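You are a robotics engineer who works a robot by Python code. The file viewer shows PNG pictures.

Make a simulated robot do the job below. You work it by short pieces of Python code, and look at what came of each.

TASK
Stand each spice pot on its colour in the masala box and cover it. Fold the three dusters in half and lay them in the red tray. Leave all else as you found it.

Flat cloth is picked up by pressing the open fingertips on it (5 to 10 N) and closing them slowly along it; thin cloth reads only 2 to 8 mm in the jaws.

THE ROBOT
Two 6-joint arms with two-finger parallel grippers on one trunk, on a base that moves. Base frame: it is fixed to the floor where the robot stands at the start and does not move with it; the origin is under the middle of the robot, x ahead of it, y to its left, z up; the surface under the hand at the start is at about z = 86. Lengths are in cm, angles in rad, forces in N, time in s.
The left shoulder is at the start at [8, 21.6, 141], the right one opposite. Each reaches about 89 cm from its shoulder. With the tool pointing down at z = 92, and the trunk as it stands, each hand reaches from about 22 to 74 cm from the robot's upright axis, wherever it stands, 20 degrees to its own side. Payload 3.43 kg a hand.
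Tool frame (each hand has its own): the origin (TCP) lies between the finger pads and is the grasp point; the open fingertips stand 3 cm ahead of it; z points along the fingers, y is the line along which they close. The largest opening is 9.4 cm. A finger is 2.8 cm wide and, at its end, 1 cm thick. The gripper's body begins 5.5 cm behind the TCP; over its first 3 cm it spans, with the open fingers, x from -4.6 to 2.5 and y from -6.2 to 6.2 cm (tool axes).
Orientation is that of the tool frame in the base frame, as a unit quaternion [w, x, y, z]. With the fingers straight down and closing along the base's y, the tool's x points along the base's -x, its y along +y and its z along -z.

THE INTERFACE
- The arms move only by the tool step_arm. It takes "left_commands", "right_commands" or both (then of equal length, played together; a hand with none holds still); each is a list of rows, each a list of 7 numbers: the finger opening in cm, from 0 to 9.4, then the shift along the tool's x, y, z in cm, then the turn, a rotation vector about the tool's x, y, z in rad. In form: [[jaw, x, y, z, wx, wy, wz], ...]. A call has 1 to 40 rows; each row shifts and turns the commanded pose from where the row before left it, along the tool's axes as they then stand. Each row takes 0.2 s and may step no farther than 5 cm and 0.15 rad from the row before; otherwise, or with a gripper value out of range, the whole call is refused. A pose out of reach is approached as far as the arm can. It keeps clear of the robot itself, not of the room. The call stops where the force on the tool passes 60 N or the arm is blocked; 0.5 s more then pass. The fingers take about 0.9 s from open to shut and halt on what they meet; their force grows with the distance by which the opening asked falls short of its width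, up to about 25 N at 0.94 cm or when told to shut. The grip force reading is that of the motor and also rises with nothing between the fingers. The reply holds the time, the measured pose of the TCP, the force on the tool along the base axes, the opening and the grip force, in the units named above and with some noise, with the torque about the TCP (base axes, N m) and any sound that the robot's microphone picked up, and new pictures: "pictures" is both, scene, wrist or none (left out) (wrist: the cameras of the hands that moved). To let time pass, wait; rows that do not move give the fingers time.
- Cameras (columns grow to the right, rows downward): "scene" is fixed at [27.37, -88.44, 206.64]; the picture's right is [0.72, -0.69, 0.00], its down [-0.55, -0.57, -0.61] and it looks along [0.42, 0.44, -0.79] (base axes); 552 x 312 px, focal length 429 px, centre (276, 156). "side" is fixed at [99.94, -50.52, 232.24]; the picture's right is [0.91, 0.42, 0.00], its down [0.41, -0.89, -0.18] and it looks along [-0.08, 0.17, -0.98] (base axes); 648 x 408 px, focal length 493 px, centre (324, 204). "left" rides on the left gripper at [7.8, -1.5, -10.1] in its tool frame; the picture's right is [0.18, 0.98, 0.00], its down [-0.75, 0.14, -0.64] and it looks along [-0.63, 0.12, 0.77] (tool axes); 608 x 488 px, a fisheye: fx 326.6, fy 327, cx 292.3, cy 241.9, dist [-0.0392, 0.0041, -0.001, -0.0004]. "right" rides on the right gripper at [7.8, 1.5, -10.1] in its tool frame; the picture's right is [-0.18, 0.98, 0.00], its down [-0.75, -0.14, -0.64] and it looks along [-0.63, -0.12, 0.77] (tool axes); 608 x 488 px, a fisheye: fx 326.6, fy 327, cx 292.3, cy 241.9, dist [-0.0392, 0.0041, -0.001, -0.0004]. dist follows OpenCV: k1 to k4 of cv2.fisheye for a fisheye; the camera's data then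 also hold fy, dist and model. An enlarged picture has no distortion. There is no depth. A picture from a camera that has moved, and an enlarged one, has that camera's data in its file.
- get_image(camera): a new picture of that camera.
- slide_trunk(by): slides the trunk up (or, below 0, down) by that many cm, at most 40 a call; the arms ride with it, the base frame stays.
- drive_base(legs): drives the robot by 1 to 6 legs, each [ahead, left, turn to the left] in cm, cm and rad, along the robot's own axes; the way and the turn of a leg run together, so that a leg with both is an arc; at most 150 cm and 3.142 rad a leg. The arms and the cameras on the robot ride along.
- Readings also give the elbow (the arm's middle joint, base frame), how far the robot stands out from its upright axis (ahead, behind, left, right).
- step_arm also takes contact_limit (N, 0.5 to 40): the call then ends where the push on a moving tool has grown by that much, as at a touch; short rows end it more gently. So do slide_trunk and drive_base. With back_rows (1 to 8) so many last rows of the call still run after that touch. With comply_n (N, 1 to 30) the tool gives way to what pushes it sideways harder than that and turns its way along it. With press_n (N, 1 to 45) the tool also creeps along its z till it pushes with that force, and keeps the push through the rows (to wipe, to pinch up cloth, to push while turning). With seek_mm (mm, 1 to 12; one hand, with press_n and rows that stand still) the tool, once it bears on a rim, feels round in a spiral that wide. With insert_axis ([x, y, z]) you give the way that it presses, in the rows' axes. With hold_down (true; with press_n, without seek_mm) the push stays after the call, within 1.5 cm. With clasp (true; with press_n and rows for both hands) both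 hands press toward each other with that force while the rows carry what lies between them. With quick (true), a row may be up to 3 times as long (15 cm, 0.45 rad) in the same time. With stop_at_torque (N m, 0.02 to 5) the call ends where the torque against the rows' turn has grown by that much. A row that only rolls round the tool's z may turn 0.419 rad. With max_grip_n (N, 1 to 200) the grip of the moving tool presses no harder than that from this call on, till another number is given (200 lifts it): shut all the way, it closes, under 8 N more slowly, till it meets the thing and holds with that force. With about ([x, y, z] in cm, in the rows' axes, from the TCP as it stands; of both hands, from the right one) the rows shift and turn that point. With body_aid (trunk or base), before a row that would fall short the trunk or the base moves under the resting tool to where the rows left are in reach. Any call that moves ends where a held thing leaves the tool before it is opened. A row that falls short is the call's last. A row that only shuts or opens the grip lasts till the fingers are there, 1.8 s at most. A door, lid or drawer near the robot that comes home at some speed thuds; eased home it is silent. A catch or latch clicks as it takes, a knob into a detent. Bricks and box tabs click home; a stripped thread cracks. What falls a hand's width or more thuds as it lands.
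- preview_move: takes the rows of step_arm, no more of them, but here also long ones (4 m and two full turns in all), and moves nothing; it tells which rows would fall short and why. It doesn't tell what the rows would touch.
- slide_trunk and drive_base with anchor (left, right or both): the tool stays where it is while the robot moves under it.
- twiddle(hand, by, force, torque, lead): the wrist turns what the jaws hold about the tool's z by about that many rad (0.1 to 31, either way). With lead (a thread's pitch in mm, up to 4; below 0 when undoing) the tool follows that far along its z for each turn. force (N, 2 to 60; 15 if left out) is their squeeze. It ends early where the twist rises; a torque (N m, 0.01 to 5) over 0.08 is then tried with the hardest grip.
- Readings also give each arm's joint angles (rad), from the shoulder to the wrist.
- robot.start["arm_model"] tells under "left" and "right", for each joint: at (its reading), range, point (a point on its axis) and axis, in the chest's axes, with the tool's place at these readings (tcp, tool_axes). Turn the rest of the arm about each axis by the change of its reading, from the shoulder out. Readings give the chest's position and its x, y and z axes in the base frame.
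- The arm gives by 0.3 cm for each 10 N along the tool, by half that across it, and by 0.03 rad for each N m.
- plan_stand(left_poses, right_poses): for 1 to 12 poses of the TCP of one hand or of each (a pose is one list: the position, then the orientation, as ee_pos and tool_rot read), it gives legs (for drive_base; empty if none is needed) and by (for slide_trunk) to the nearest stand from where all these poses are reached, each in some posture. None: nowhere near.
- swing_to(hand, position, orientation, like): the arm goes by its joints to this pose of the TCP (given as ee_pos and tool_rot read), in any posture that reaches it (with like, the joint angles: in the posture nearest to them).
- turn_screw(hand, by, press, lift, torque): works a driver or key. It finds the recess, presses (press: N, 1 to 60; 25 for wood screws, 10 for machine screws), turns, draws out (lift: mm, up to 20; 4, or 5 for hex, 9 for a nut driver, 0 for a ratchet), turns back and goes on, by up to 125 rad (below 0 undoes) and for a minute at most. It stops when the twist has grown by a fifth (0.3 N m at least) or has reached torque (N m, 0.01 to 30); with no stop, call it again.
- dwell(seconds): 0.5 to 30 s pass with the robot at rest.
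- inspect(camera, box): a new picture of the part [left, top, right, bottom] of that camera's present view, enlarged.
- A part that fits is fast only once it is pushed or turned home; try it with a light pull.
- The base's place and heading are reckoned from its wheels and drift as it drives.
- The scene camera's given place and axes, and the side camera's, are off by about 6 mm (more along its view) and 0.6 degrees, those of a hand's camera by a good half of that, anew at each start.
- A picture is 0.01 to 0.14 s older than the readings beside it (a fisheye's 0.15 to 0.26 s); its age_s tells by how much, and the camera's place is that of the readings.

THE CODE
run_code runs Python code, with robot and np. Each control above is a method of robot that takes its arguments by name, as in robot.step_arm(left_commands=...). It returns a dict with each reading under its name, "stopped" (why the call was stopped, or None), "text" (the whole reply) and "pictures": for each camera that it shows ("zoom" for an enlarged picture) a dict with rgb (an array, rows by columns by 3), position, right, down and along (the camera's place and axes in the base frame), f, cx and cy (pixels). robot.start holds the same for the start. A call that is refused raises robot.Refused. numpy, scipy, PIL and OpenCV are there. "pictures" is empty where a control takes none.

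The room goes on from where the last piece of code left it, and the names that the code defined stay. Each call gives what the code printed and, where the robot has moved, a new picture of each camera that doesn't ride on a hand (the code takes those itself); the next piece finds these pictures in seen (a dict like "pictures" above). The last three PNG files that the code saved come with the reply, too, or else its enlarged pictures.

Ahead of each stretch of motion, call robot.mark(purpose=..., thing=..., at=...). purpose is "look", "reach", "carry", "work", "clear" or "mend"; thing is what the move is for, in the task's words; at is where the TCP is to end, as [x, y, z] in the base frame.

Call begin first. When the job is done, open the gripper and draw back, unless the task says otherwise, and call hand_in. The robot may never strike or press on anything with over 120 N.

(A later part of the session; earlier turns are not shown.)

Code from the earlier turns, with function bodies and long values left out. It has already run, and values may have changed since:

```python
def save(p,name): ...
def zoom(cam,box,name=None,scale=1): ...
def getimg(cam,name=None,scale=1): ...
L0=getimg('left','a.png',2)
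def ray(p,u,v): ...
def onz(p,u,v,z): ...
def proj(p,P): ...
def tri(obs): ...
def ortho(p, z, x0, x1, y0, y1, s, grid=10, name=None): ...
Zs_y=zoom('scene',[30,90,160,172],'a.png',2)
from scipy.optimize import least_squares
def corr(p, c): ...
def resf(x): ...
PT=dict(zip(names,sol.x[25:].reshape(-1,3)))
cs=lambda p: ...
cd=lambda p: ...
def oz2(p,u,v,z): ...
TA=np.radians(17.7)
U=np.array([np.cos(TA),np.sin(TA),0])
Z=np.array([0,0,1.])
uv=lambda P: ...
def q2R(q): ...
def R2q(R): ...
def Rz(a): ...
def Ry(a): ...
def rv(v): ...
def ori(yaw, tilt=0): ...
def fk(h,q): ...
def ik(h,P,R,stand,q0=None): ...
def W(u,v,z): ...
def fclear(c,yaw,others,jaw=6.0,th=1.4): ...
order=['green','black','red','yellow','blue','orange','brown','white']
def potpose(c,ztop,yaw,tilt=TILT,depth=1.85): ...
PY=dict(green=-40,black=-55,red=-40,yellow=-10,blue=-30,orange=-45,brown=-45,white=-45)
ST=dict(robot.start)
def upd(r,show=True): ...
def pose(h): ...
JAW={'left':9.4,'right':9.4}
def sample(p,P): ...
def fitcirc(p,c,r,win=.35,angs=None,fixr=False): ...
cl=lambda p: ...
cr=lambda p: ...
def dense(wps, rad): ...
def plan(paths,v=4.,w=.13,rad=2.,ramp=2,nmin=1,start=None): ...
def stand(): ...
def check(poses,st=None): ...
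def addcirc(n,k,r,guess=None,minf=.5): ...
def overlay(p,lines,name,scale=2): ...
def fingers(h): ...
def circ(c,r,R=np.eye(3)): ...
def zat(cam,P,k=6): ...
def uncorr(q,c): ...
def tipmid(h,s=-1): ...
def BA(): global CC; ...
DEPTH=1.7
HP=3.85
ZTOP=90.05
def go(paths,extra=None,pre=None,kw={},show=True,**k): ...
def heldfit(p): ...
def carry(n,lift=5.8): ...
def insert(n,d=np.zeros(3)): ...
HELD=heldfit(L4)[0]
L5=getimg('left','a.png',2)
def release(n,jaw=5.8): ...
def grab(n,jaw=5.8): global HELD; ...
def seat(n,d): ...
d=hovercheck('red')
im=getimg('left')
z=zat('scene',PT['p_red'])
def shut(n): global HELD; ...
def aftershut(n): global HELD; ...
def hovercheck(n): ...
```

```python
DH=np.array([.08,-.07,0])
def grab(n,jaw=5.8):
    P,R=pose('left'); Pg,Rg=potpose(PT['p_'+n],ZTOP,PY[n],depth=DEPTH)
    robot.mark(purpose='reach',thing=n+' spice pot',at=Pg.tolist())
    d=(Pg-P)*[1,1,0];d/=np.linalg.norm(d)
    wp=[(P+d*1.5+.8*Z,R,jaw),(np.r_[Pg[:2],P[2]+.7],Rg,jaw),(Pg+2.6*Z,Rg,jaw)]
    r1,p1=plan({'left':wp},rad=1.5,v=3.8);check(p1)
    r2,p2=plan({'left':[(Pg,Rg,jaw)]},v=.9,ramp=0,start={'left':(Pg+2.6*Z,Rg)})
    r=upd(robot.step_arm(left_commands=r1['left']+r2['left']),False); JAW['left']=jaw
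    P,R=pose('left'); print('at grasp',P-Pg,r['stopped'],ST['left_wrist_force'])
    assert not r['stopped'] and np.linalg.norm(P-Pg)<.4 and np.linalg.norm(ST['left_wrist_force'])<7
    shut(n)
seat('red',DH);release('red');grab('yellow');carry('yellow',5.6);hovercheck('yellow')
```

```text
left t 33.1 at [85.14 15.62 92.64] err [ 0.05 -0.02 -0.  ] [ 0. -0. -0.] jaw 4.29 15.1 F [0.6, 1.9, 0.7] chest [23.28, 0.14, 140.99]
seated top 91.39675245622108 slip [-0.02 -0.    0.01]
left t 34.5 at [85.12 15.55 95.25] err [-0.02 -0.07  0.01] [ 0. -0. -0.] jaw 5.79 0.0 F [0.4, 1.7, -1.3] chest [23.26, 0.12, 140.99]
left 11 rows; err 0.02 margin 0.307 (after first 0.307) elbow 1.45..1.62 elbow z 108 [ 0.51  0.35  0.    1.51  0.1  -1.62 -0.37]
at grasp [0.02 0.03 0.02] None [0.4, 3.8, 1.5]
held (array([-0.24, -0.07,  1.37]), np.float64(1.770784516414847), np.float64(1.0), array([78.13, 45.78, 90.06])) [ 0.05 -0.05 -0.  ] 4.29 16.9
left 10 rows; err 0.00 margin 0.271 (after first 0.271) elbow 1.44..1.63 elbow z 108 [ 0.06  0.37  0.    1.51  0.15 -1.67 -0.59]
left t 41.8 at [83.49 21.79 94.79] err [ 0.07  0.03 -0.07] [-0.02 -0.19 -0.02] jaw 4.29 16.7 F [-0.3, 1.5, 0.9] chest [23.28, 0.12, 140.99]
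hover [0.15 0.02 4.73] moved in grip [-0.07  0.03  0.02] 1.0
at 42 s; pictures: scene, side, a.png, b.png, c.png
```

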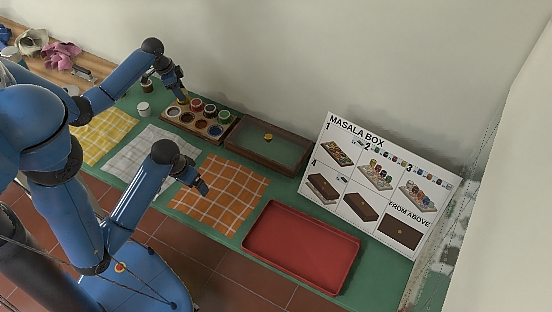

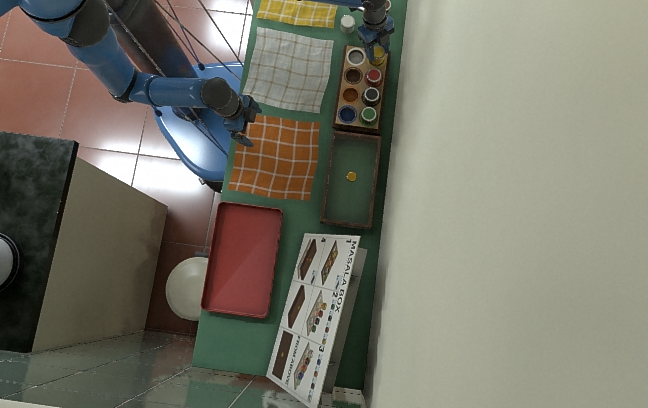

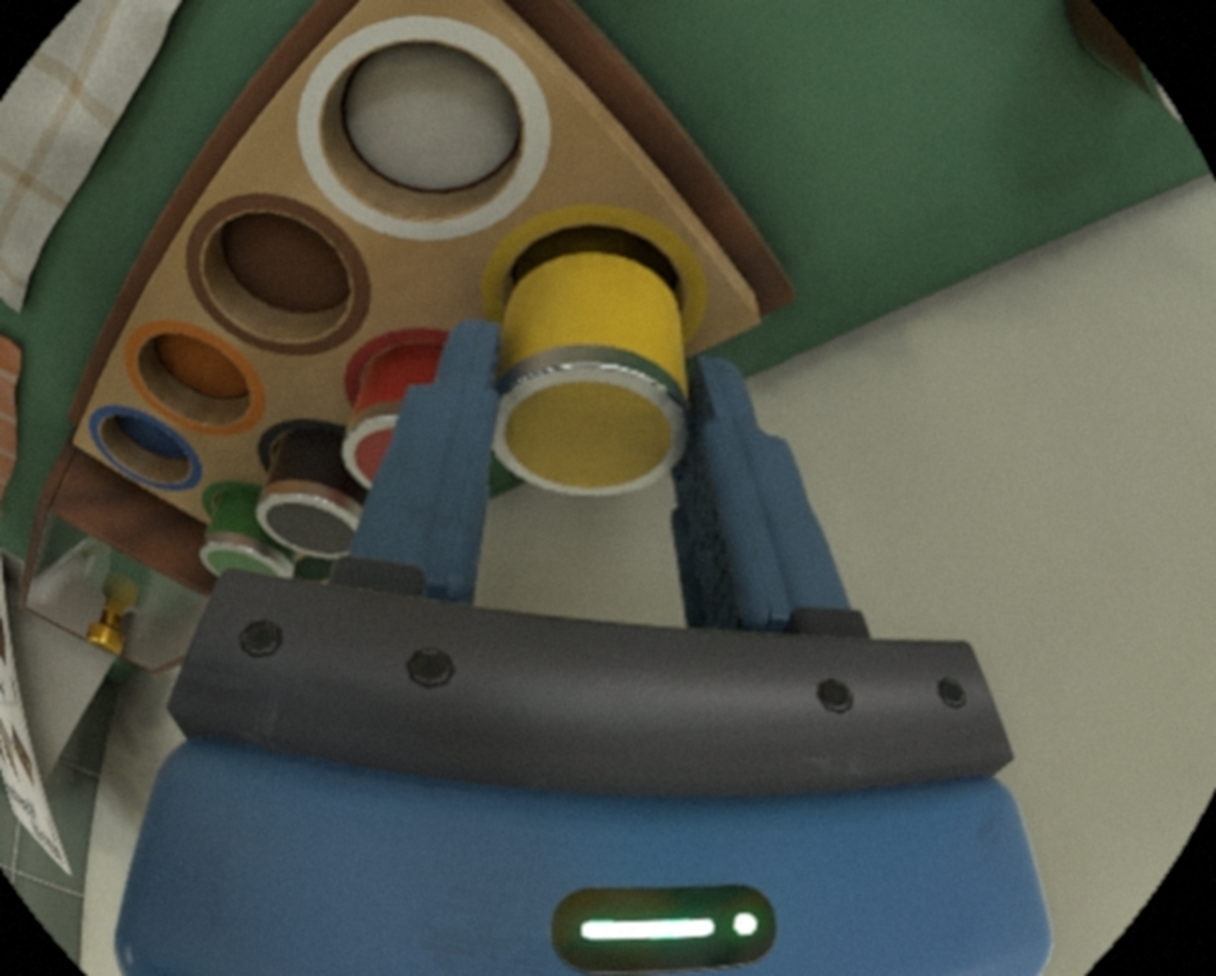

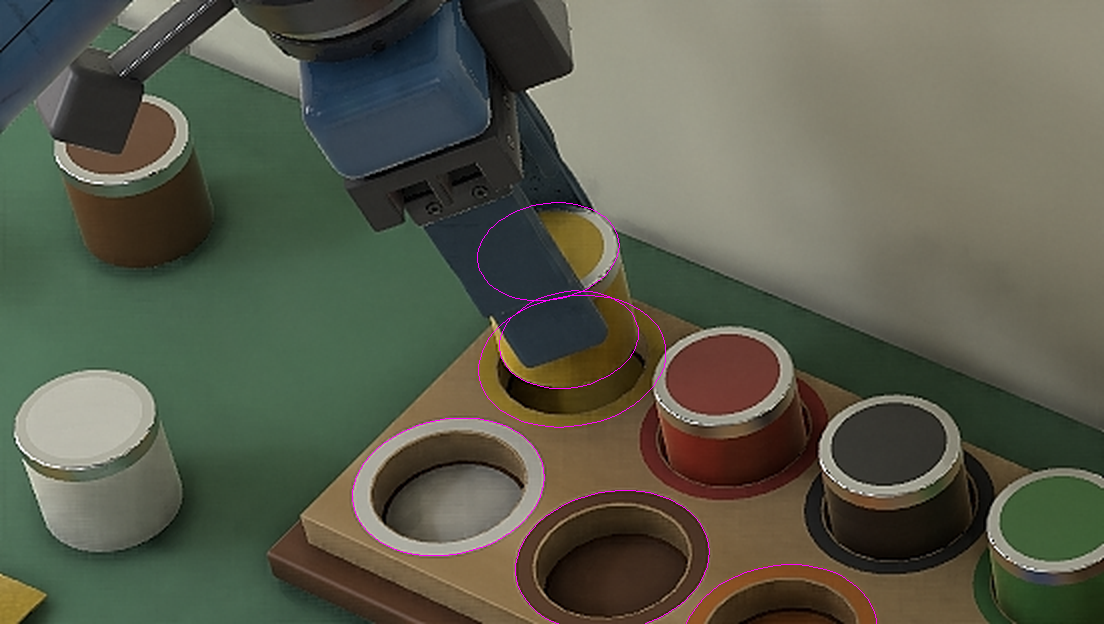

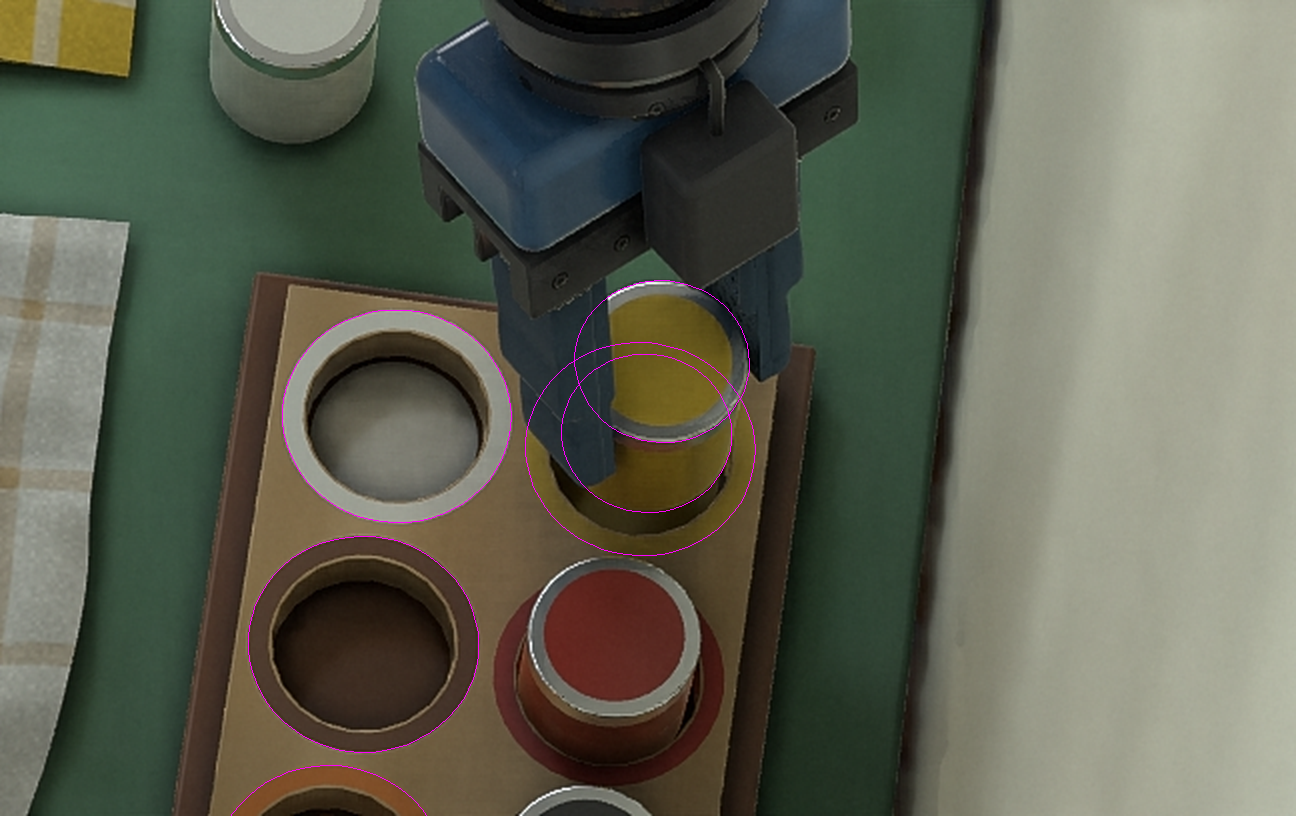

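```python
HELD=heldfit(getimg('left'))[0]
seat('yellow',DH);release('yellow');grab('blue');carry('blue',6.6);hovercheck('blue')
HELD=heldfit(getimg('left'))[0]
seat('blue',DH);release('blue');grab('orange');carry('orange',6.2);hovercheck('orange')
```

```text
left t 43.3 at [83.44 21.66 92.72] err [ 0.04 -0.06  0.06] [ 0.  0. -0.] jaw 4.29 16.4 F [-0.7, 2.7, 1.6] chest [23.28, 0.13, 140.99]
seated top 91.46015260517068 slip [ 0.02  0.   -0.01]
left t 44.7 at [83.43 21.73 95.34] err [-0.01  0.07  0.02] [-0.03 -0.11  0.  ] jaw 5.79 0.0 F [-0.8, 3.5, -0.1] chest [23.26, 0.12, 140.99]
left 12 rows; err 0.02 margin 0.254 (after first 0.254) elbow 1.43..1.62 elbow z 108 [ 0.71  0.4   0.    1.43  0.21 -1.67 -0.89]
at grasp [-0.14 -0.05  0.05] None [1.7, 0.7, 0.9]
held (array([-0.39, -0.06,  1.43]), np.float64(1.768701166092064), np.float64(1.0), array([74.17, 52.54, 90.05])) [ 0.01 -0.17 -0.  ] 4.31 16.8
left 18 rows; err 0.00 margin 0.187 (after first 0.187) elbow 1.37..1.79 elbow z 107 [-0.38  0.42  0.    1.43  0.   -1.59 -0.02]
left t 53.6 at [82.28  1.5  95.  ] err [-0.2  -0.03  0.12] [-0.04 -0.46 -0.14] jaw 4.31 16.7 F [1.4, 0.2, -0.3] chest [23.27, 0.17, 140.99]
hover [-0.17 -0.03  4.92] moved in grip [-0.01  0.01  0.  ] 1.0
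left t 55.2 at [82.47  1.48 92.74] err [-0.04 -0.    0.07] [-0. -0. -0.] jaw 4.31 16.9 F [1.9, 1.4, 4.5] chest [23.23, 0.13, 140.99]
seated top 91.46619045063338 slip [ 0.02 -0.   -0.  ]
left t 56.7 at [82.49  1.47 95.22] err [ 0.02 -0.01 -0.12] [ 0.02  0.11 -0.  ] jaw 5.81 0.0 F [-0.1, 0.9, -2.1] chest [23.28, 0.12, 140.99]
left 15 rows; err 0.00 margin 0.145 (after first 0.145) elbow 1.44..1.88 elbow z 106 [ 0.65  0.18  0.    1.75  0.24 -1.81 -1.06]
at grasp [0.07 0.05 0.05] None [0.6, 0.2, 1.3]
held (array([-0.2 , -0.04,  1.35]), np.float64(1.7674756281848134), np.float64(1.0), array([69.12, 44.06, 90.05])) [ 0.04 -0.01 -0.  ] 4.29 14.5
left 14 rows; err 0.00 margin 0.099 (after first 0.099) elbow 1.57..1.90 elbow z 106 [-0.26  0.33  0.    1.57  0.06 -1.64 -0.21]
left t 65.6 at [80.82  7.53 94.83] err [-0.07 -0.07 -0.03] [ 0.08 -0.05 -0.  ] jaw 4.29 14.7 F [-0.2, 2.6, 1.9] chest [23.27, 0.17, 140.99]
hover [-0.06 -0.09  4.77] moved in grip [-0.01 -0.02  0.  ] 1.0
at 66 s; pictures: scene, side, a.png, b.png, c.png
```

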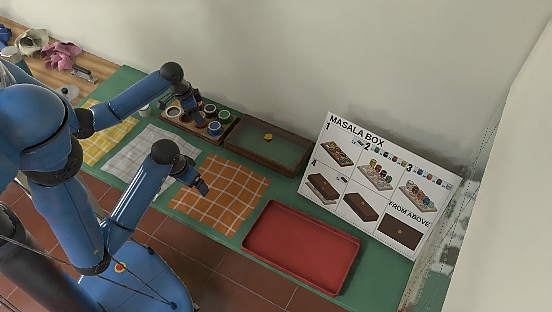

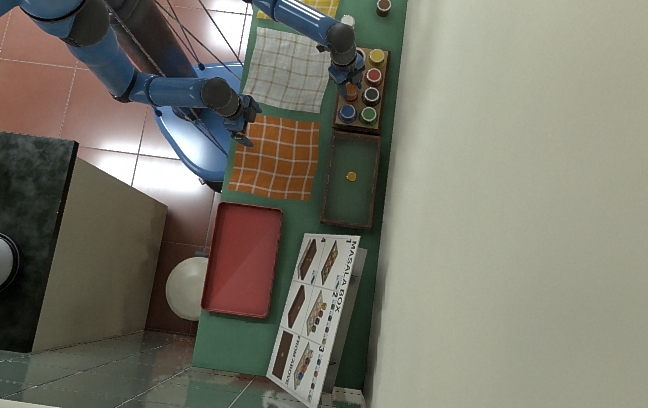

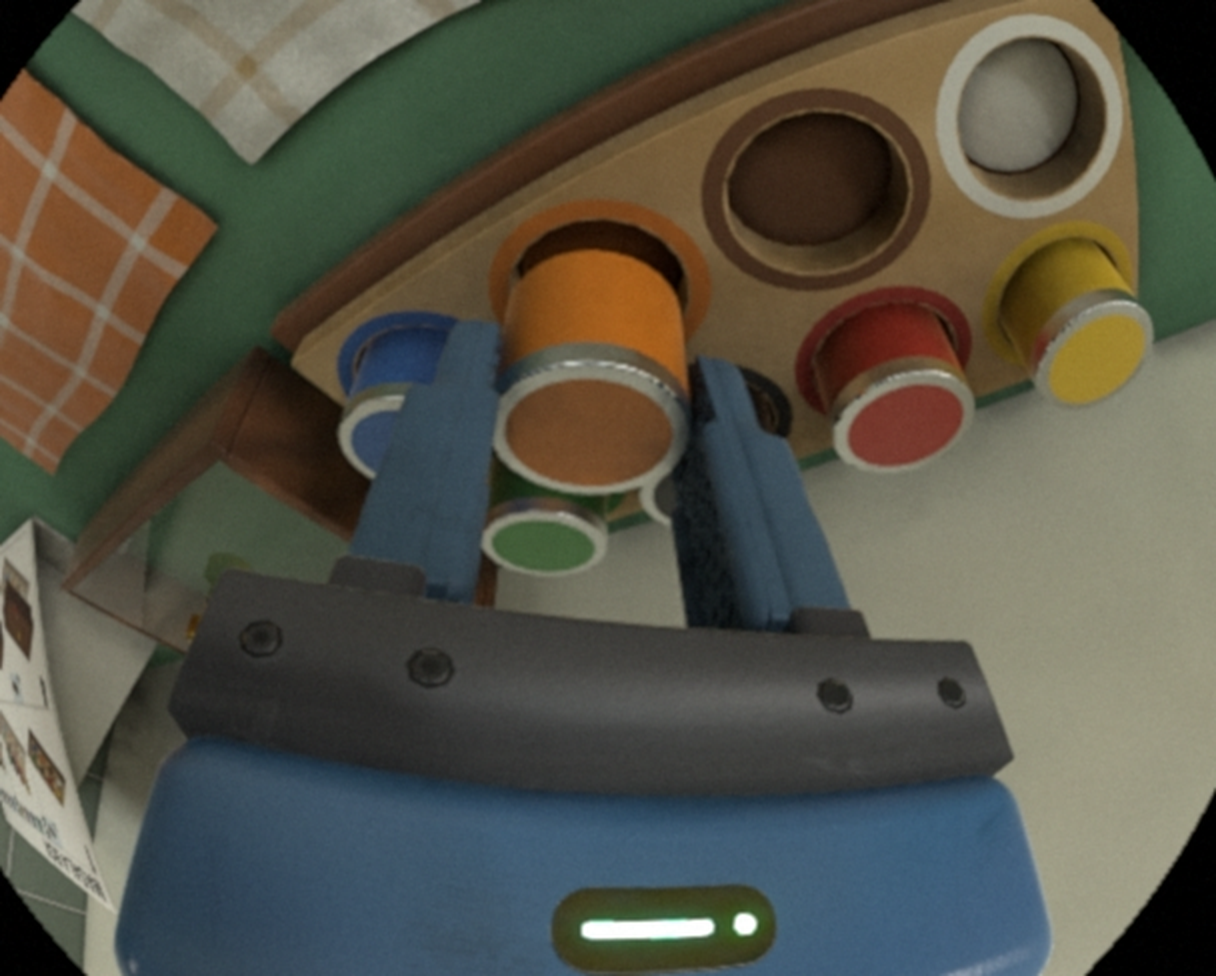

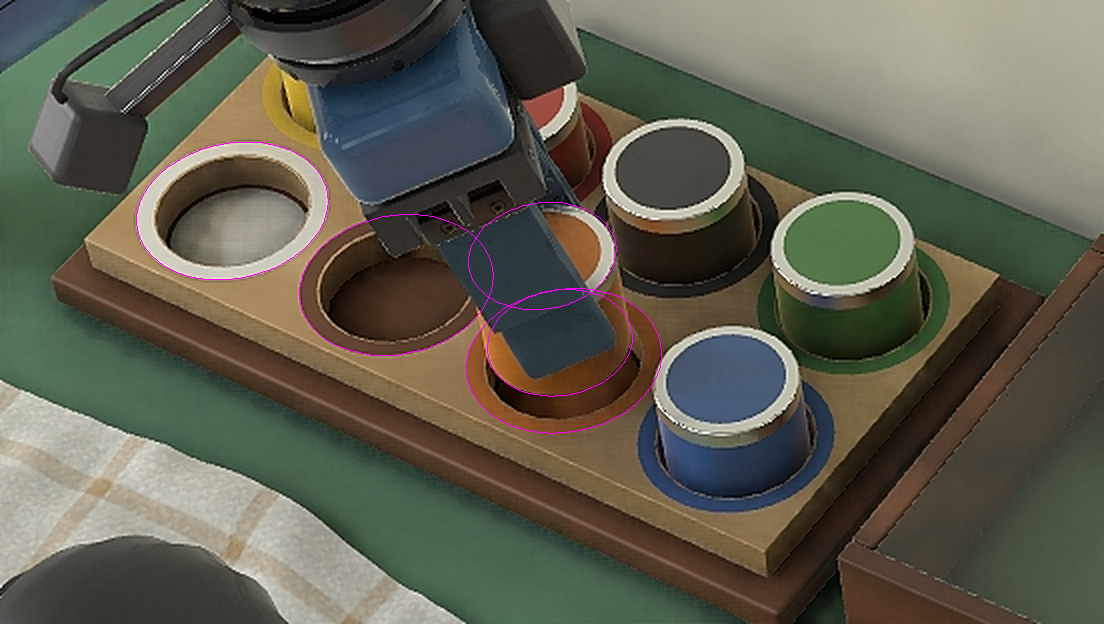

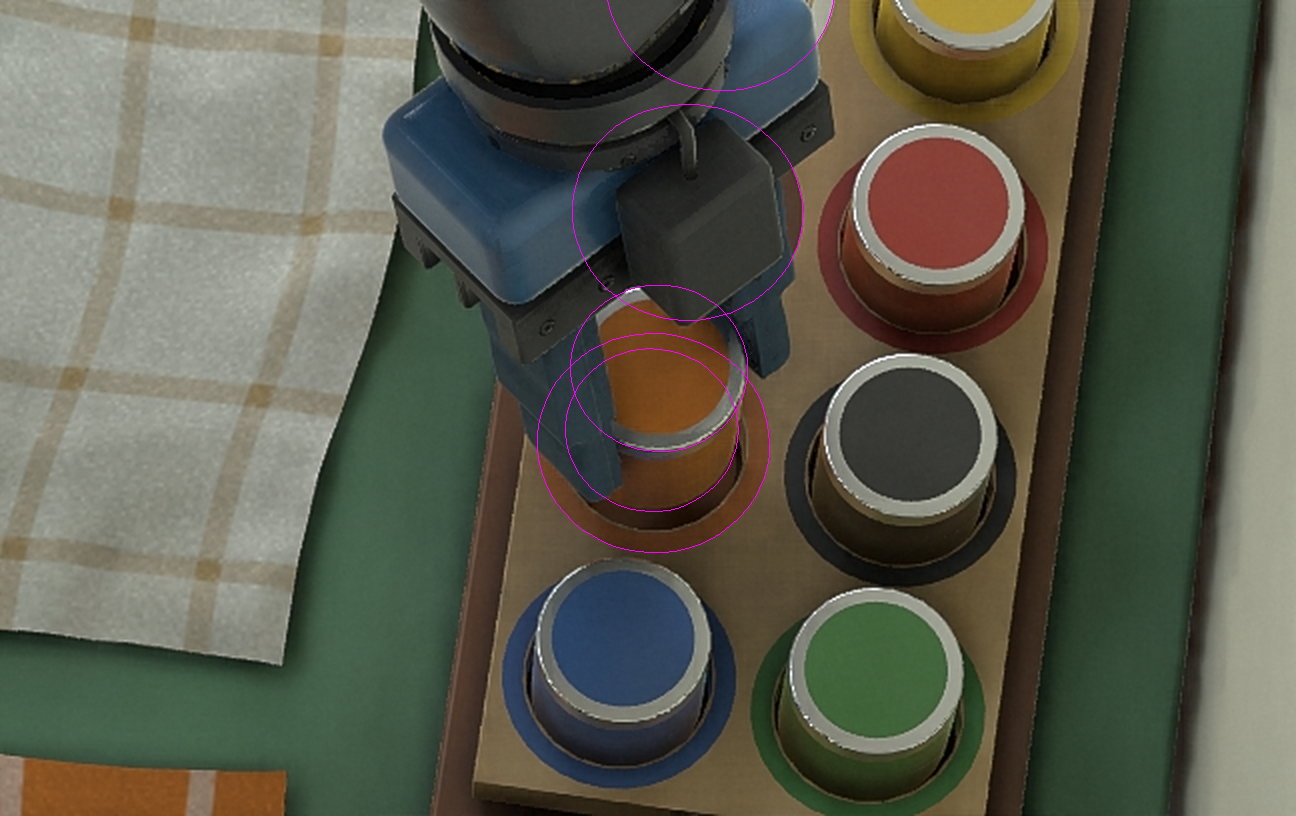

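```python
HELD=heldfit(getimg('left'))[0]
seat('orange',DH);release('orange');grab('brown');carry('brown',6.4);hovercheck('brown')
HELD=heldfit(getimg('left'))[0]
seat('brown',DH);release('brown');grab('white');carry('white',4.4);hovercheck('white')
```

```text
left t 67.1 at [80.95  7.57 92.71] err [ 0.01 -0.    0.05] [0.03 0.12 0.02] jaw 4.29 14.5 F [1.3, 1.7, 1.2] chest [23.28, 0.12, 140.99]
seated top 91.45245423652821 slip [-0.02  0.02  0.  ]
left t 68.5 at [80.9   7.62 95.32] err [-0.05  0.05  0.01] [ 0. -0. -0.] jaw 5.79 0.0 F [0.1, 1.3, 0.0] chest [23.27, 0.12, 140.99]
left 11 rows; err 0.02 margin 0.243 (after first 0.243) elbow 1.53..1.70 elbow z 107 [ 0.44  0.33  0.    1.53  0.21 -1.7  -0.87]
at grasp [ 0.09  0.03 -0.16] None [-0.6, 1.1, 3.5]
held (array([-0.22, -0.06,  1.15]), np.float64(1.767641679448387), np.float64(1.0), array([78.77, 38.89, 90.05])) [ 0.02 -0.05  0.  ] 4.29 14.7
left 11 rows; err 0.00 margin 0.199 (after first 0.199) elbow 1.46..1.76 elbow z 107 [-0.13  0.25  0.    1.68  0.09 -1.68 -0.33]
left t 76.0 at [79.12 13.81 94.59] err [-0.01  0.07 -0.07] [-0.14  0.01 -0.03] jaw 4.29 15.3 F [-0.3, -0.1, 0.7] chest [23.27, 0.16, 140.99]
hover [0.01 0.07 4.73] moved in grip [-0.02  0.01  0.01] 1.0
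left t 77.3 at [79.22 13.63 92.51] err [ 0.06 -0.06  0.05] [-0. -0.  0.] jaw 4.29 14.4 F [2.0, 1.5, 2.4] chest [23.27, 0.13, 140.99]
seated top 91.45207665808493 slip [ 0.    0.01 -0.  ]
left t 78.7 at [79.25 13.64 95.1 ] err [ 0.03  0.01 -0.01] [ 0.01 -0.   -0.11] jaw 5.79 0.1 F [0.9, 0.9, -0.4] chest [23.27, 0.12, 140.99]
left 8 rows; err 0.02 margin 0.189 (after first 0.189) elbow 1.68..1.96 elbow z 105 [ 0.28  0.03  0.    1.93  0.18 -1.77 -0.7 ]
at grasp [-0.12  0.02  0.  ] None [1.8, 1.2, 2.7]
held (array([-0.33, -0.05,  1.36]), np.float64(2.128221691117249), np.float64(0.6666666666666666), array([70.69, 28.74, 90.05])) [-0.01 -0.08  0.  ] 4.31 16.5
left 6 rows; err 0.02 margin 0.201 (after first 0.201) elbow 1.77..1.96 elbow z 105 [ 0.01  0.19  0.    1.77  0.12 -1.72 -0.46]
left t 84.4 at [77.1  19.89 94.72] err [-0.08 -0.06 -0.11] [0.11 0.08 0.02] jaw 4.31 16.7 F [0.7, 0.7, -0.2] chest [23.27, 0.15, 140.99]
hover [-0.07 -0.04  4.69] moved in grip [-0.01  0.02  0.  ] 0.6444444444444445
at 84 s; pictures: scene, side, a.png, b.png, c.png
```

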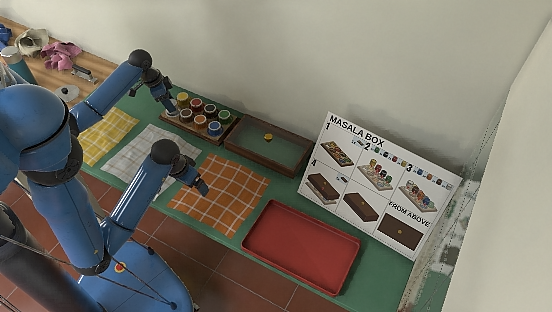

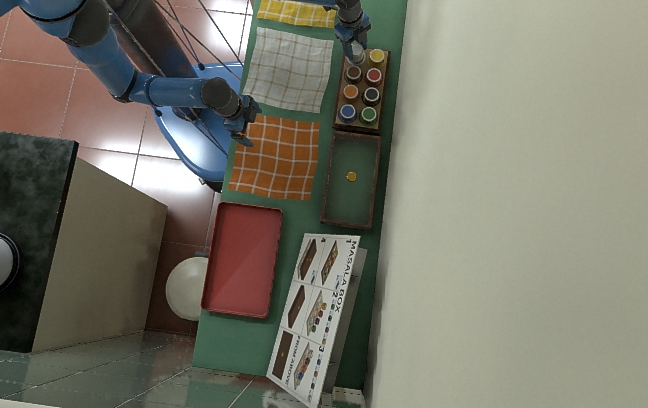

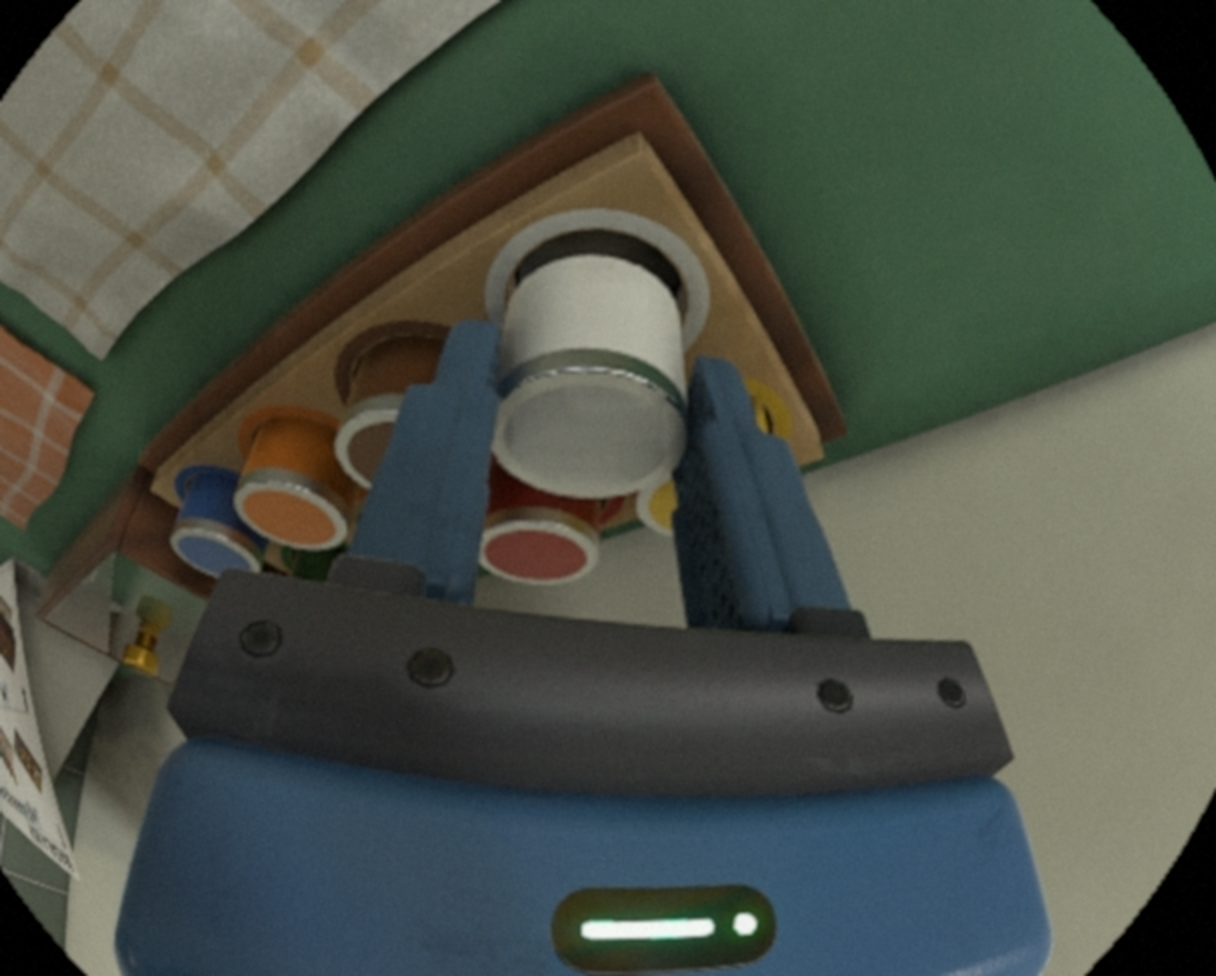

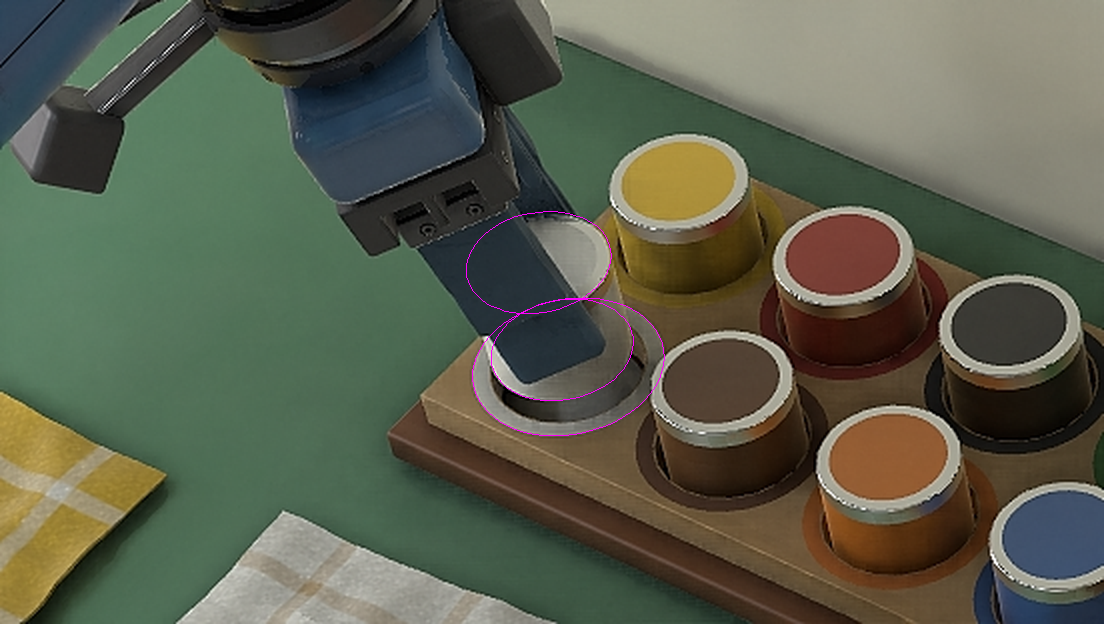

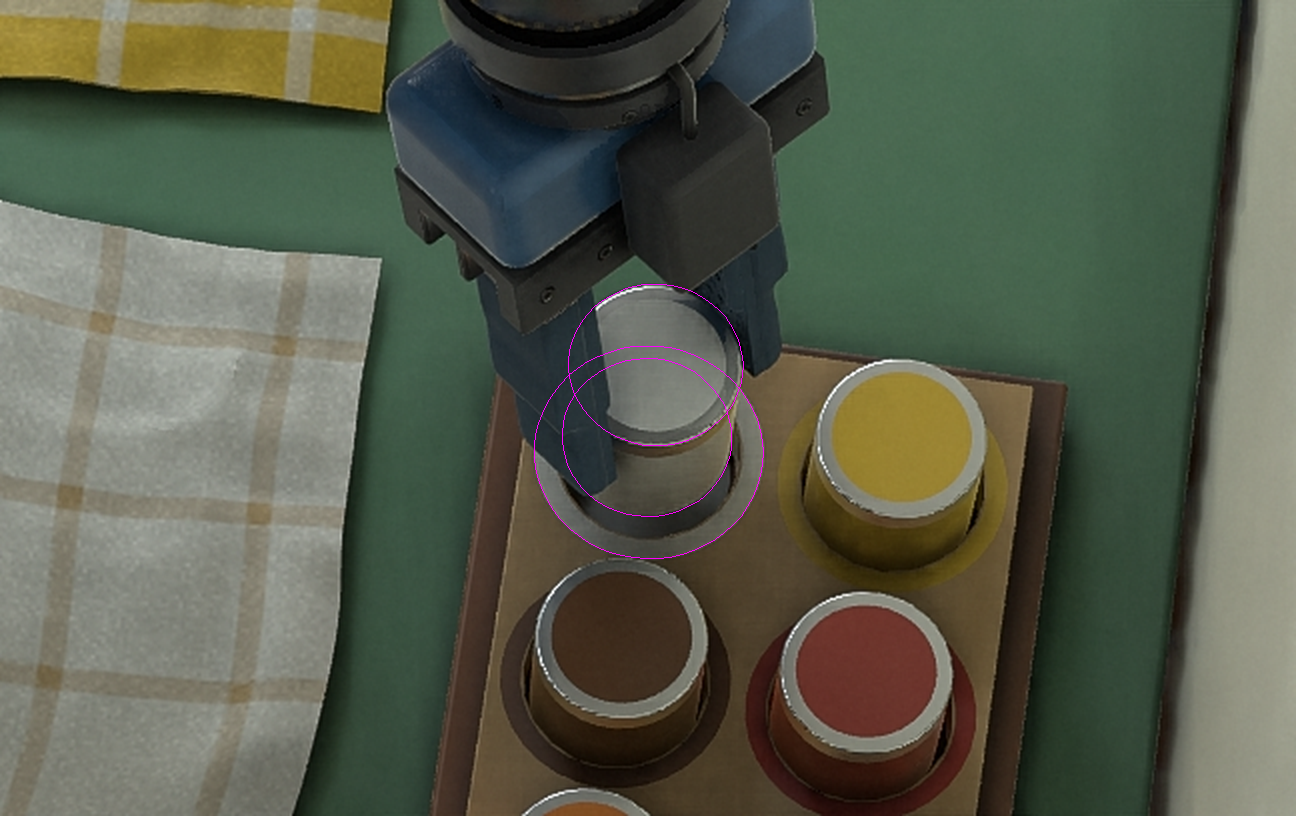

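```python
seat('white',DH);release('white')
def rectpts(c,ang,a,b,z):
    f=np.array([np.cos(ang),np.sin(ang),0]);l=np.array([-f[1],f[0],0]);c=np.r_[c[:2],z]
    return [c+f*a*s/2+l*b*t/2 for s,t in((-1,1),(1,1),(1,-1),(-1,-1),(-1,1))]
def rectfrom(ks):
    NL,FL,FR,NR=ks;c=(NL+FL+FR+NR)/4;l=(NL+FL-NR-FR)/2;f=(FL+FR-NL-NR)/2
    ang=(np.arctan2(-l[0],l[1])*4+np.arctan2(f[1],f[0]))/5
    return c,ang,np.linalg.norm(f),np.linalg.norm(l)
LID=rectfrom([PT['l'+k] for k in('NL','FL','FR','NR')]);BOX=rectfrom([PT['b'+k] for k in('NL','FL','FR','NR')])
print(LID,np.degrees(LID[1]),PT['knob']);print(BOX,np.degrees(BOX[1]),np.mean([PT['h_'+n] for n in order],0))
l=PT['h_white']+PT['h_yellow']-PT['h_blue']-PT['h_green'];print(np.degrees(np.arctan2(-l[0],l[1])))
zl1=zat('side',LID[0],3.6);zl2=zat('scene',LID[0],4.6)
ls=[rectpts(*LID,LID[0][2]),rectpts(*LID,86.2),circ(PT['knob'],1.38)]
overlay(zl1,ls,'a.png');overlay(zl2,ls,'b.png')
zb_=zat('scene',BOX[0],5);overlay(zb_,[rectpts(*BOX,88.8)],'c.png')
```

```text
left t 85.7 at [77.28 19.95 92.69] err [0.04 0.05 0.06] [ 0. -0. -0.] jaw 4.31 16.9 F [1.4, 2.7, 1.3] chest [23.27, 0.13, 140.99]
seated top 91.45924189741574 slip [-0.01  0.01  0.  ]
left t 87.2 at [77.3  19.9  95.31] err [ 0.02 -0.05  0.02] [ 0. -0. -0.] jaw 5.81 0.0 F [-0.2, 0.0, -1.0] chest [23.27, 0.13, 140.99]
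(array([ 92.51, -17.12,  91.05]), np.float64(0.30211686545158944), np.float64(14.788493715729699), np.float64(27.626053308139664)) 17.310021310097827 [ 92.52 -17.08  93.42]
(array([83.5 , 11.37, 88.58]), np.float64(0.2848553727542484), np.float64(12.95754560229206), np.float64(25.905796079547613)) 16.32101063044429 [83.52 11.29 88.81]
16.34019066075139
at 87 s; pictures: scene, side, a.png, b.png, c.png
```

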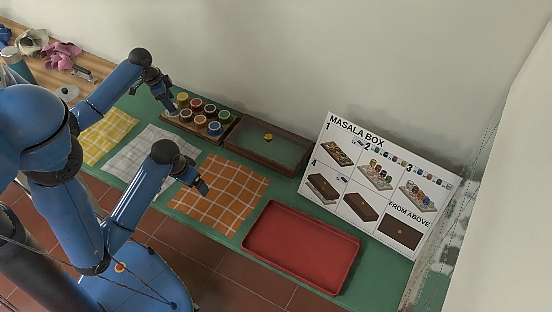

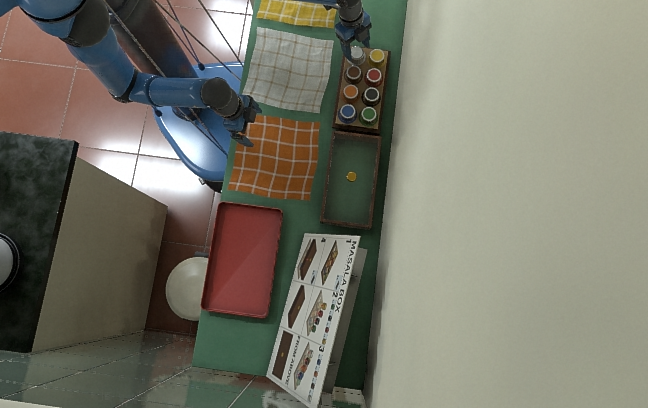

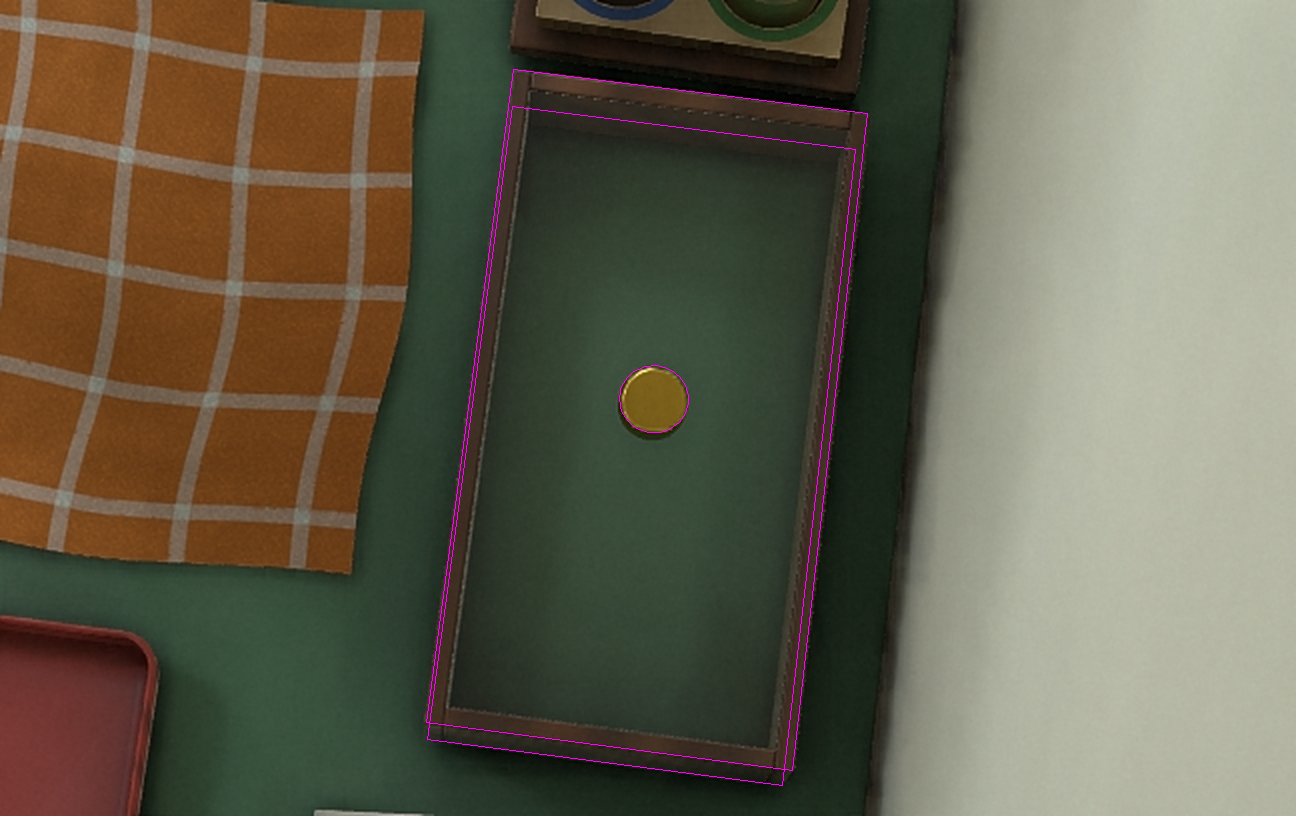

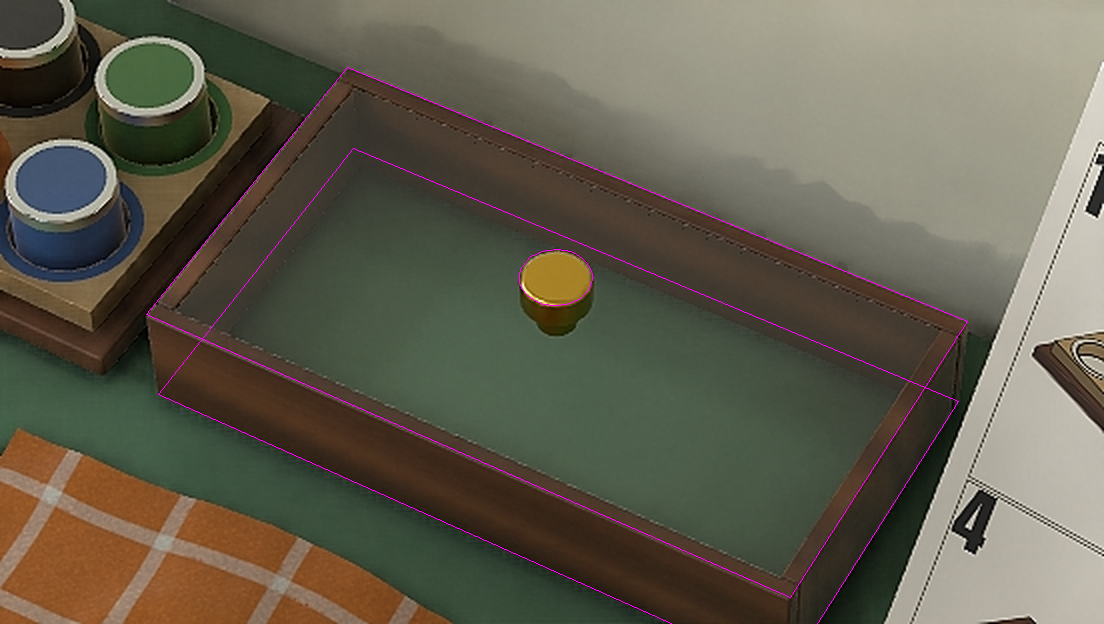

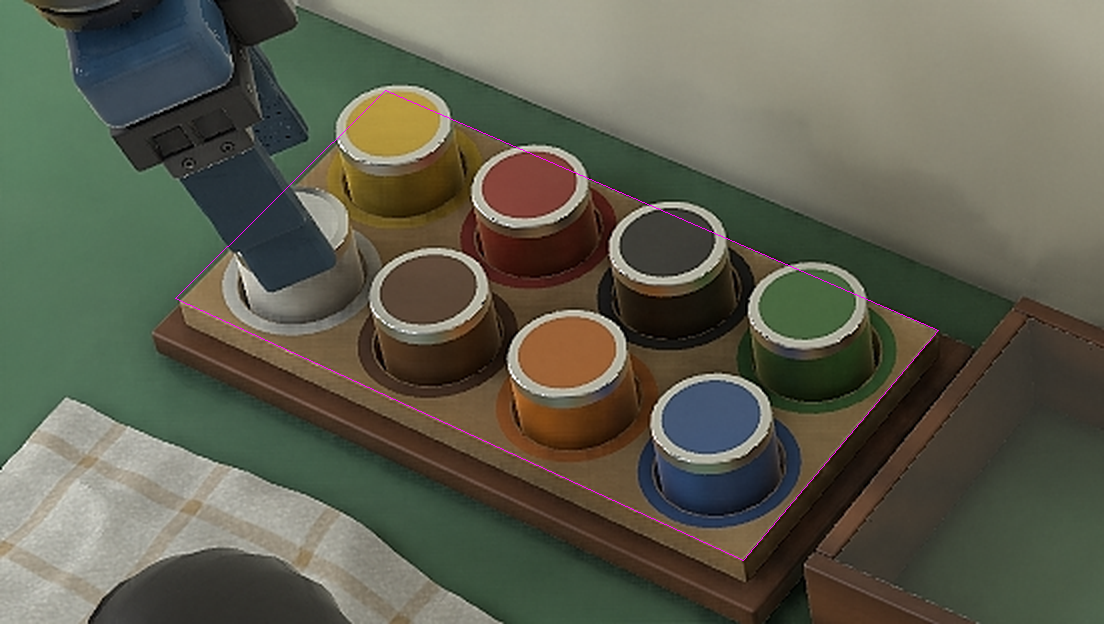

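```python
# white tin on the wooden table: rim circle from the first left picture and the scene picture
rim=[(1070,200),(1085,125),(1125,75),(1170,100),(1210,200),(1170,280),(1125,300),(1085,265)]
for z in (86,88,90,92,94):
    A=np.array([oz2(cl(L0),u,v,z) for u,v in rim]);s=least_squares(lambda x:np.linalg.norm(A[:,:2]-x[:2],axis=1)-x[2],[*A.mean(0)[:2],4])
    B=[np.linalg.norm(oz2(cs(Zs_y),u,v,z)[:2]-s.x[:2]) for u,v in[(205,110),(180,165),(125,195)]];print(z,uv(s.x[:2]),s.x[2].round(1),np.round(B,1))
PT['yNL']=oz2(cs(Zs_y),137,385,86.5);PT['yFL']=oz2(cs(Zs_y),517,59,86.5)
def pinchpts(c,inset=2.4):
    l=(PT[c+'NL']+PT[c+'FL'])/2;r=(PT[c+'NR']+PT[c+'FR'])/2;d=(l-r)*[1,1,0];wd=np.linalg.norm(d);d/=wd
    return l-d*inset,r+d*inset,np.degrees(np.arctan2(-d[0],d[1])-TA),wd
for c in 'ygo': 
    a=pinchpts(c);print(c,uv(a[0]),uv(a[1]),a[2:],[uv(PT[c+k]) for k in('NL','FL','FR','NR')])
yl,yr,ya,_=pinchpts('y')
LA=np.degrees(LID[1]-TA)
Pk,Rk=potpose(PT['knob'],93.45,LA,depth=1.55)
PLh=np.r_[yl[:2],92.]
paths={'left':[(W(70,10,95.3),ori(-65,10),5.),(PLh,ori(-90+ya),5.)],'right':[(Pk+3.6*Z-3*U,Rk,5.),(Pk+2.3*Z,Rk,5.)]}
rows,poses=plan(paths);check(poses)
print(robot.preview_move(left_commands=rows['left'],right_commands=rows['right'])['text'])
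```

```text
86 [57.72 45.51] 5.5 [5.4 5.4 4.9]
88 [57.28 43.23] 5.0 [5.  5.2 5.1]
90 [56.83 40.96] 4.5 [4.5 5.2 5.3]
92 [56.39 38.68] 4.0 [4.1 5.1 5.5]
94 [55.94 36.4 ] 3.5 [3.8 5.2 5.8]
y [59.42 27.85] [59.28  7.76] (np.float64(-0.3828882489838674), np.float64(24.887521360475777)) [array([46.81, 30.43]), array([72.06, 30.07]), array([71.81,  5.13]), array([46.73,  5.6 ])]
g [59.7  -0.57] [ 58.45 -20.7 ] (np.float64(-3.5391768865020037), np.float64(24.96230781676263)) [array([47.35,  2.75]), array([72.34,  0.9 ]), array([ 70.84, -23.99]), array([ 45.77, -22.2 ])]
o [ 58.84 -29.17] [ 58.9  -49.14] (np.float64(0.17258477638225259), np.float64(24.773218273428693)) [array([ 46.32, -26.64]), array([ 71.34, -26.9 ]), array([ 71.41, -51.66]), array([ 46.4 , -51.43])]
left 15 rows; err 0.01 margin 0.020 (after first 0.020) elbow 1.77..2.12 elbow z 105 [ 0.93 -0.17  0.    2.11 -0.   -1.93 -2.2 ]
right 15 rows; err 0.01 margin 0.152 (after first 0.152) elbow 1.18..2.35 elbow z 105 [-0.04  0.61  0.    1.18  0.07 -1.54 -0.25]
every row is in reach
at 87 s; pictures: scene, side
```

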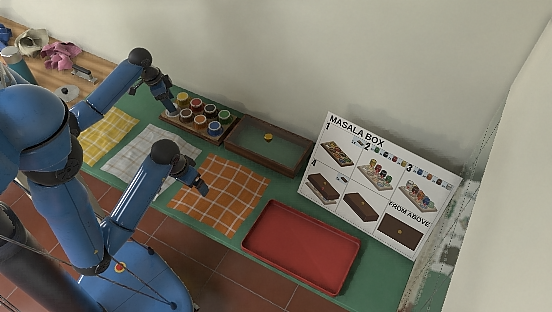

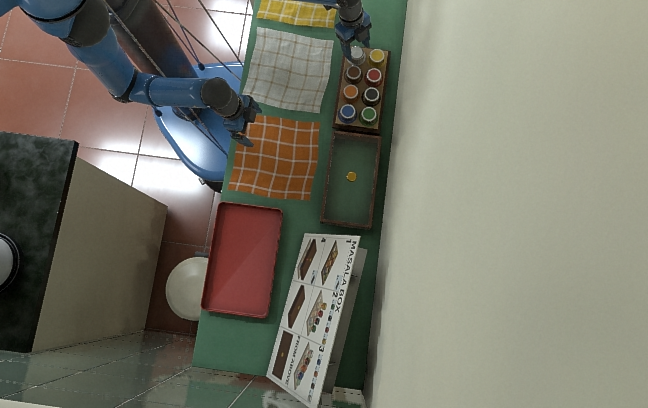

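```python
robot.mark(purpose='reach',thing='masala box cover',at=Pk.tolist())
paths={'left':[(PLh+2*Z,ori(-90+ya),5.)],'right':[(Pk+2.6*Z,Rk,5.)]}
rows,poses=plan(paths);check(poses)
go(paths)
R3=getimg('right','a.png',2)
z1=zat('scene',PT['knob']);z2=zat('side',PT['knob'])
overlay(z1,fingers('right')+[circ(PT['knob'],1.38)],'b.png');overlay(z2,fingers('right')+[circ(PT['knob'],1.38)],'c.png')
```

```text
left 12 rows; err 0.00 margin 0.000 (after first 0.000) elbow 1.77..2.16 elbow z 105 [ 0.93 -0.15  0.    2.16 -0.   -2.   -2.2 ]
right 12 rows; err 0.02 margin 0.158 (after first 0.158) elbow 1.19..2.35 elbow z 105 [-0.04  0.61  0.    1.19  0.07 -1.55 -0.25]
left t 90.1 at [48.19 44.75 93.95] err [ 0.05  0.15 -0.05] [ 0.16  0.02 -0.48] jaw 5.11 0.0 F [0.4, 0.6, -1.1] chest [23.28, 0.13, 140.99]
right t 90.1 at [ 91.96 -17.27  97.42] err [-0.01 -0.02  0.02] [ 0.06  0.01 -0.13] jaw 4.98 0.0 F [-1.0, 1.4, -1.0] chest [23.28, 0.13, 140.99]
at 90 s; pictures: scene, side, a.png, b.png, c.png
```

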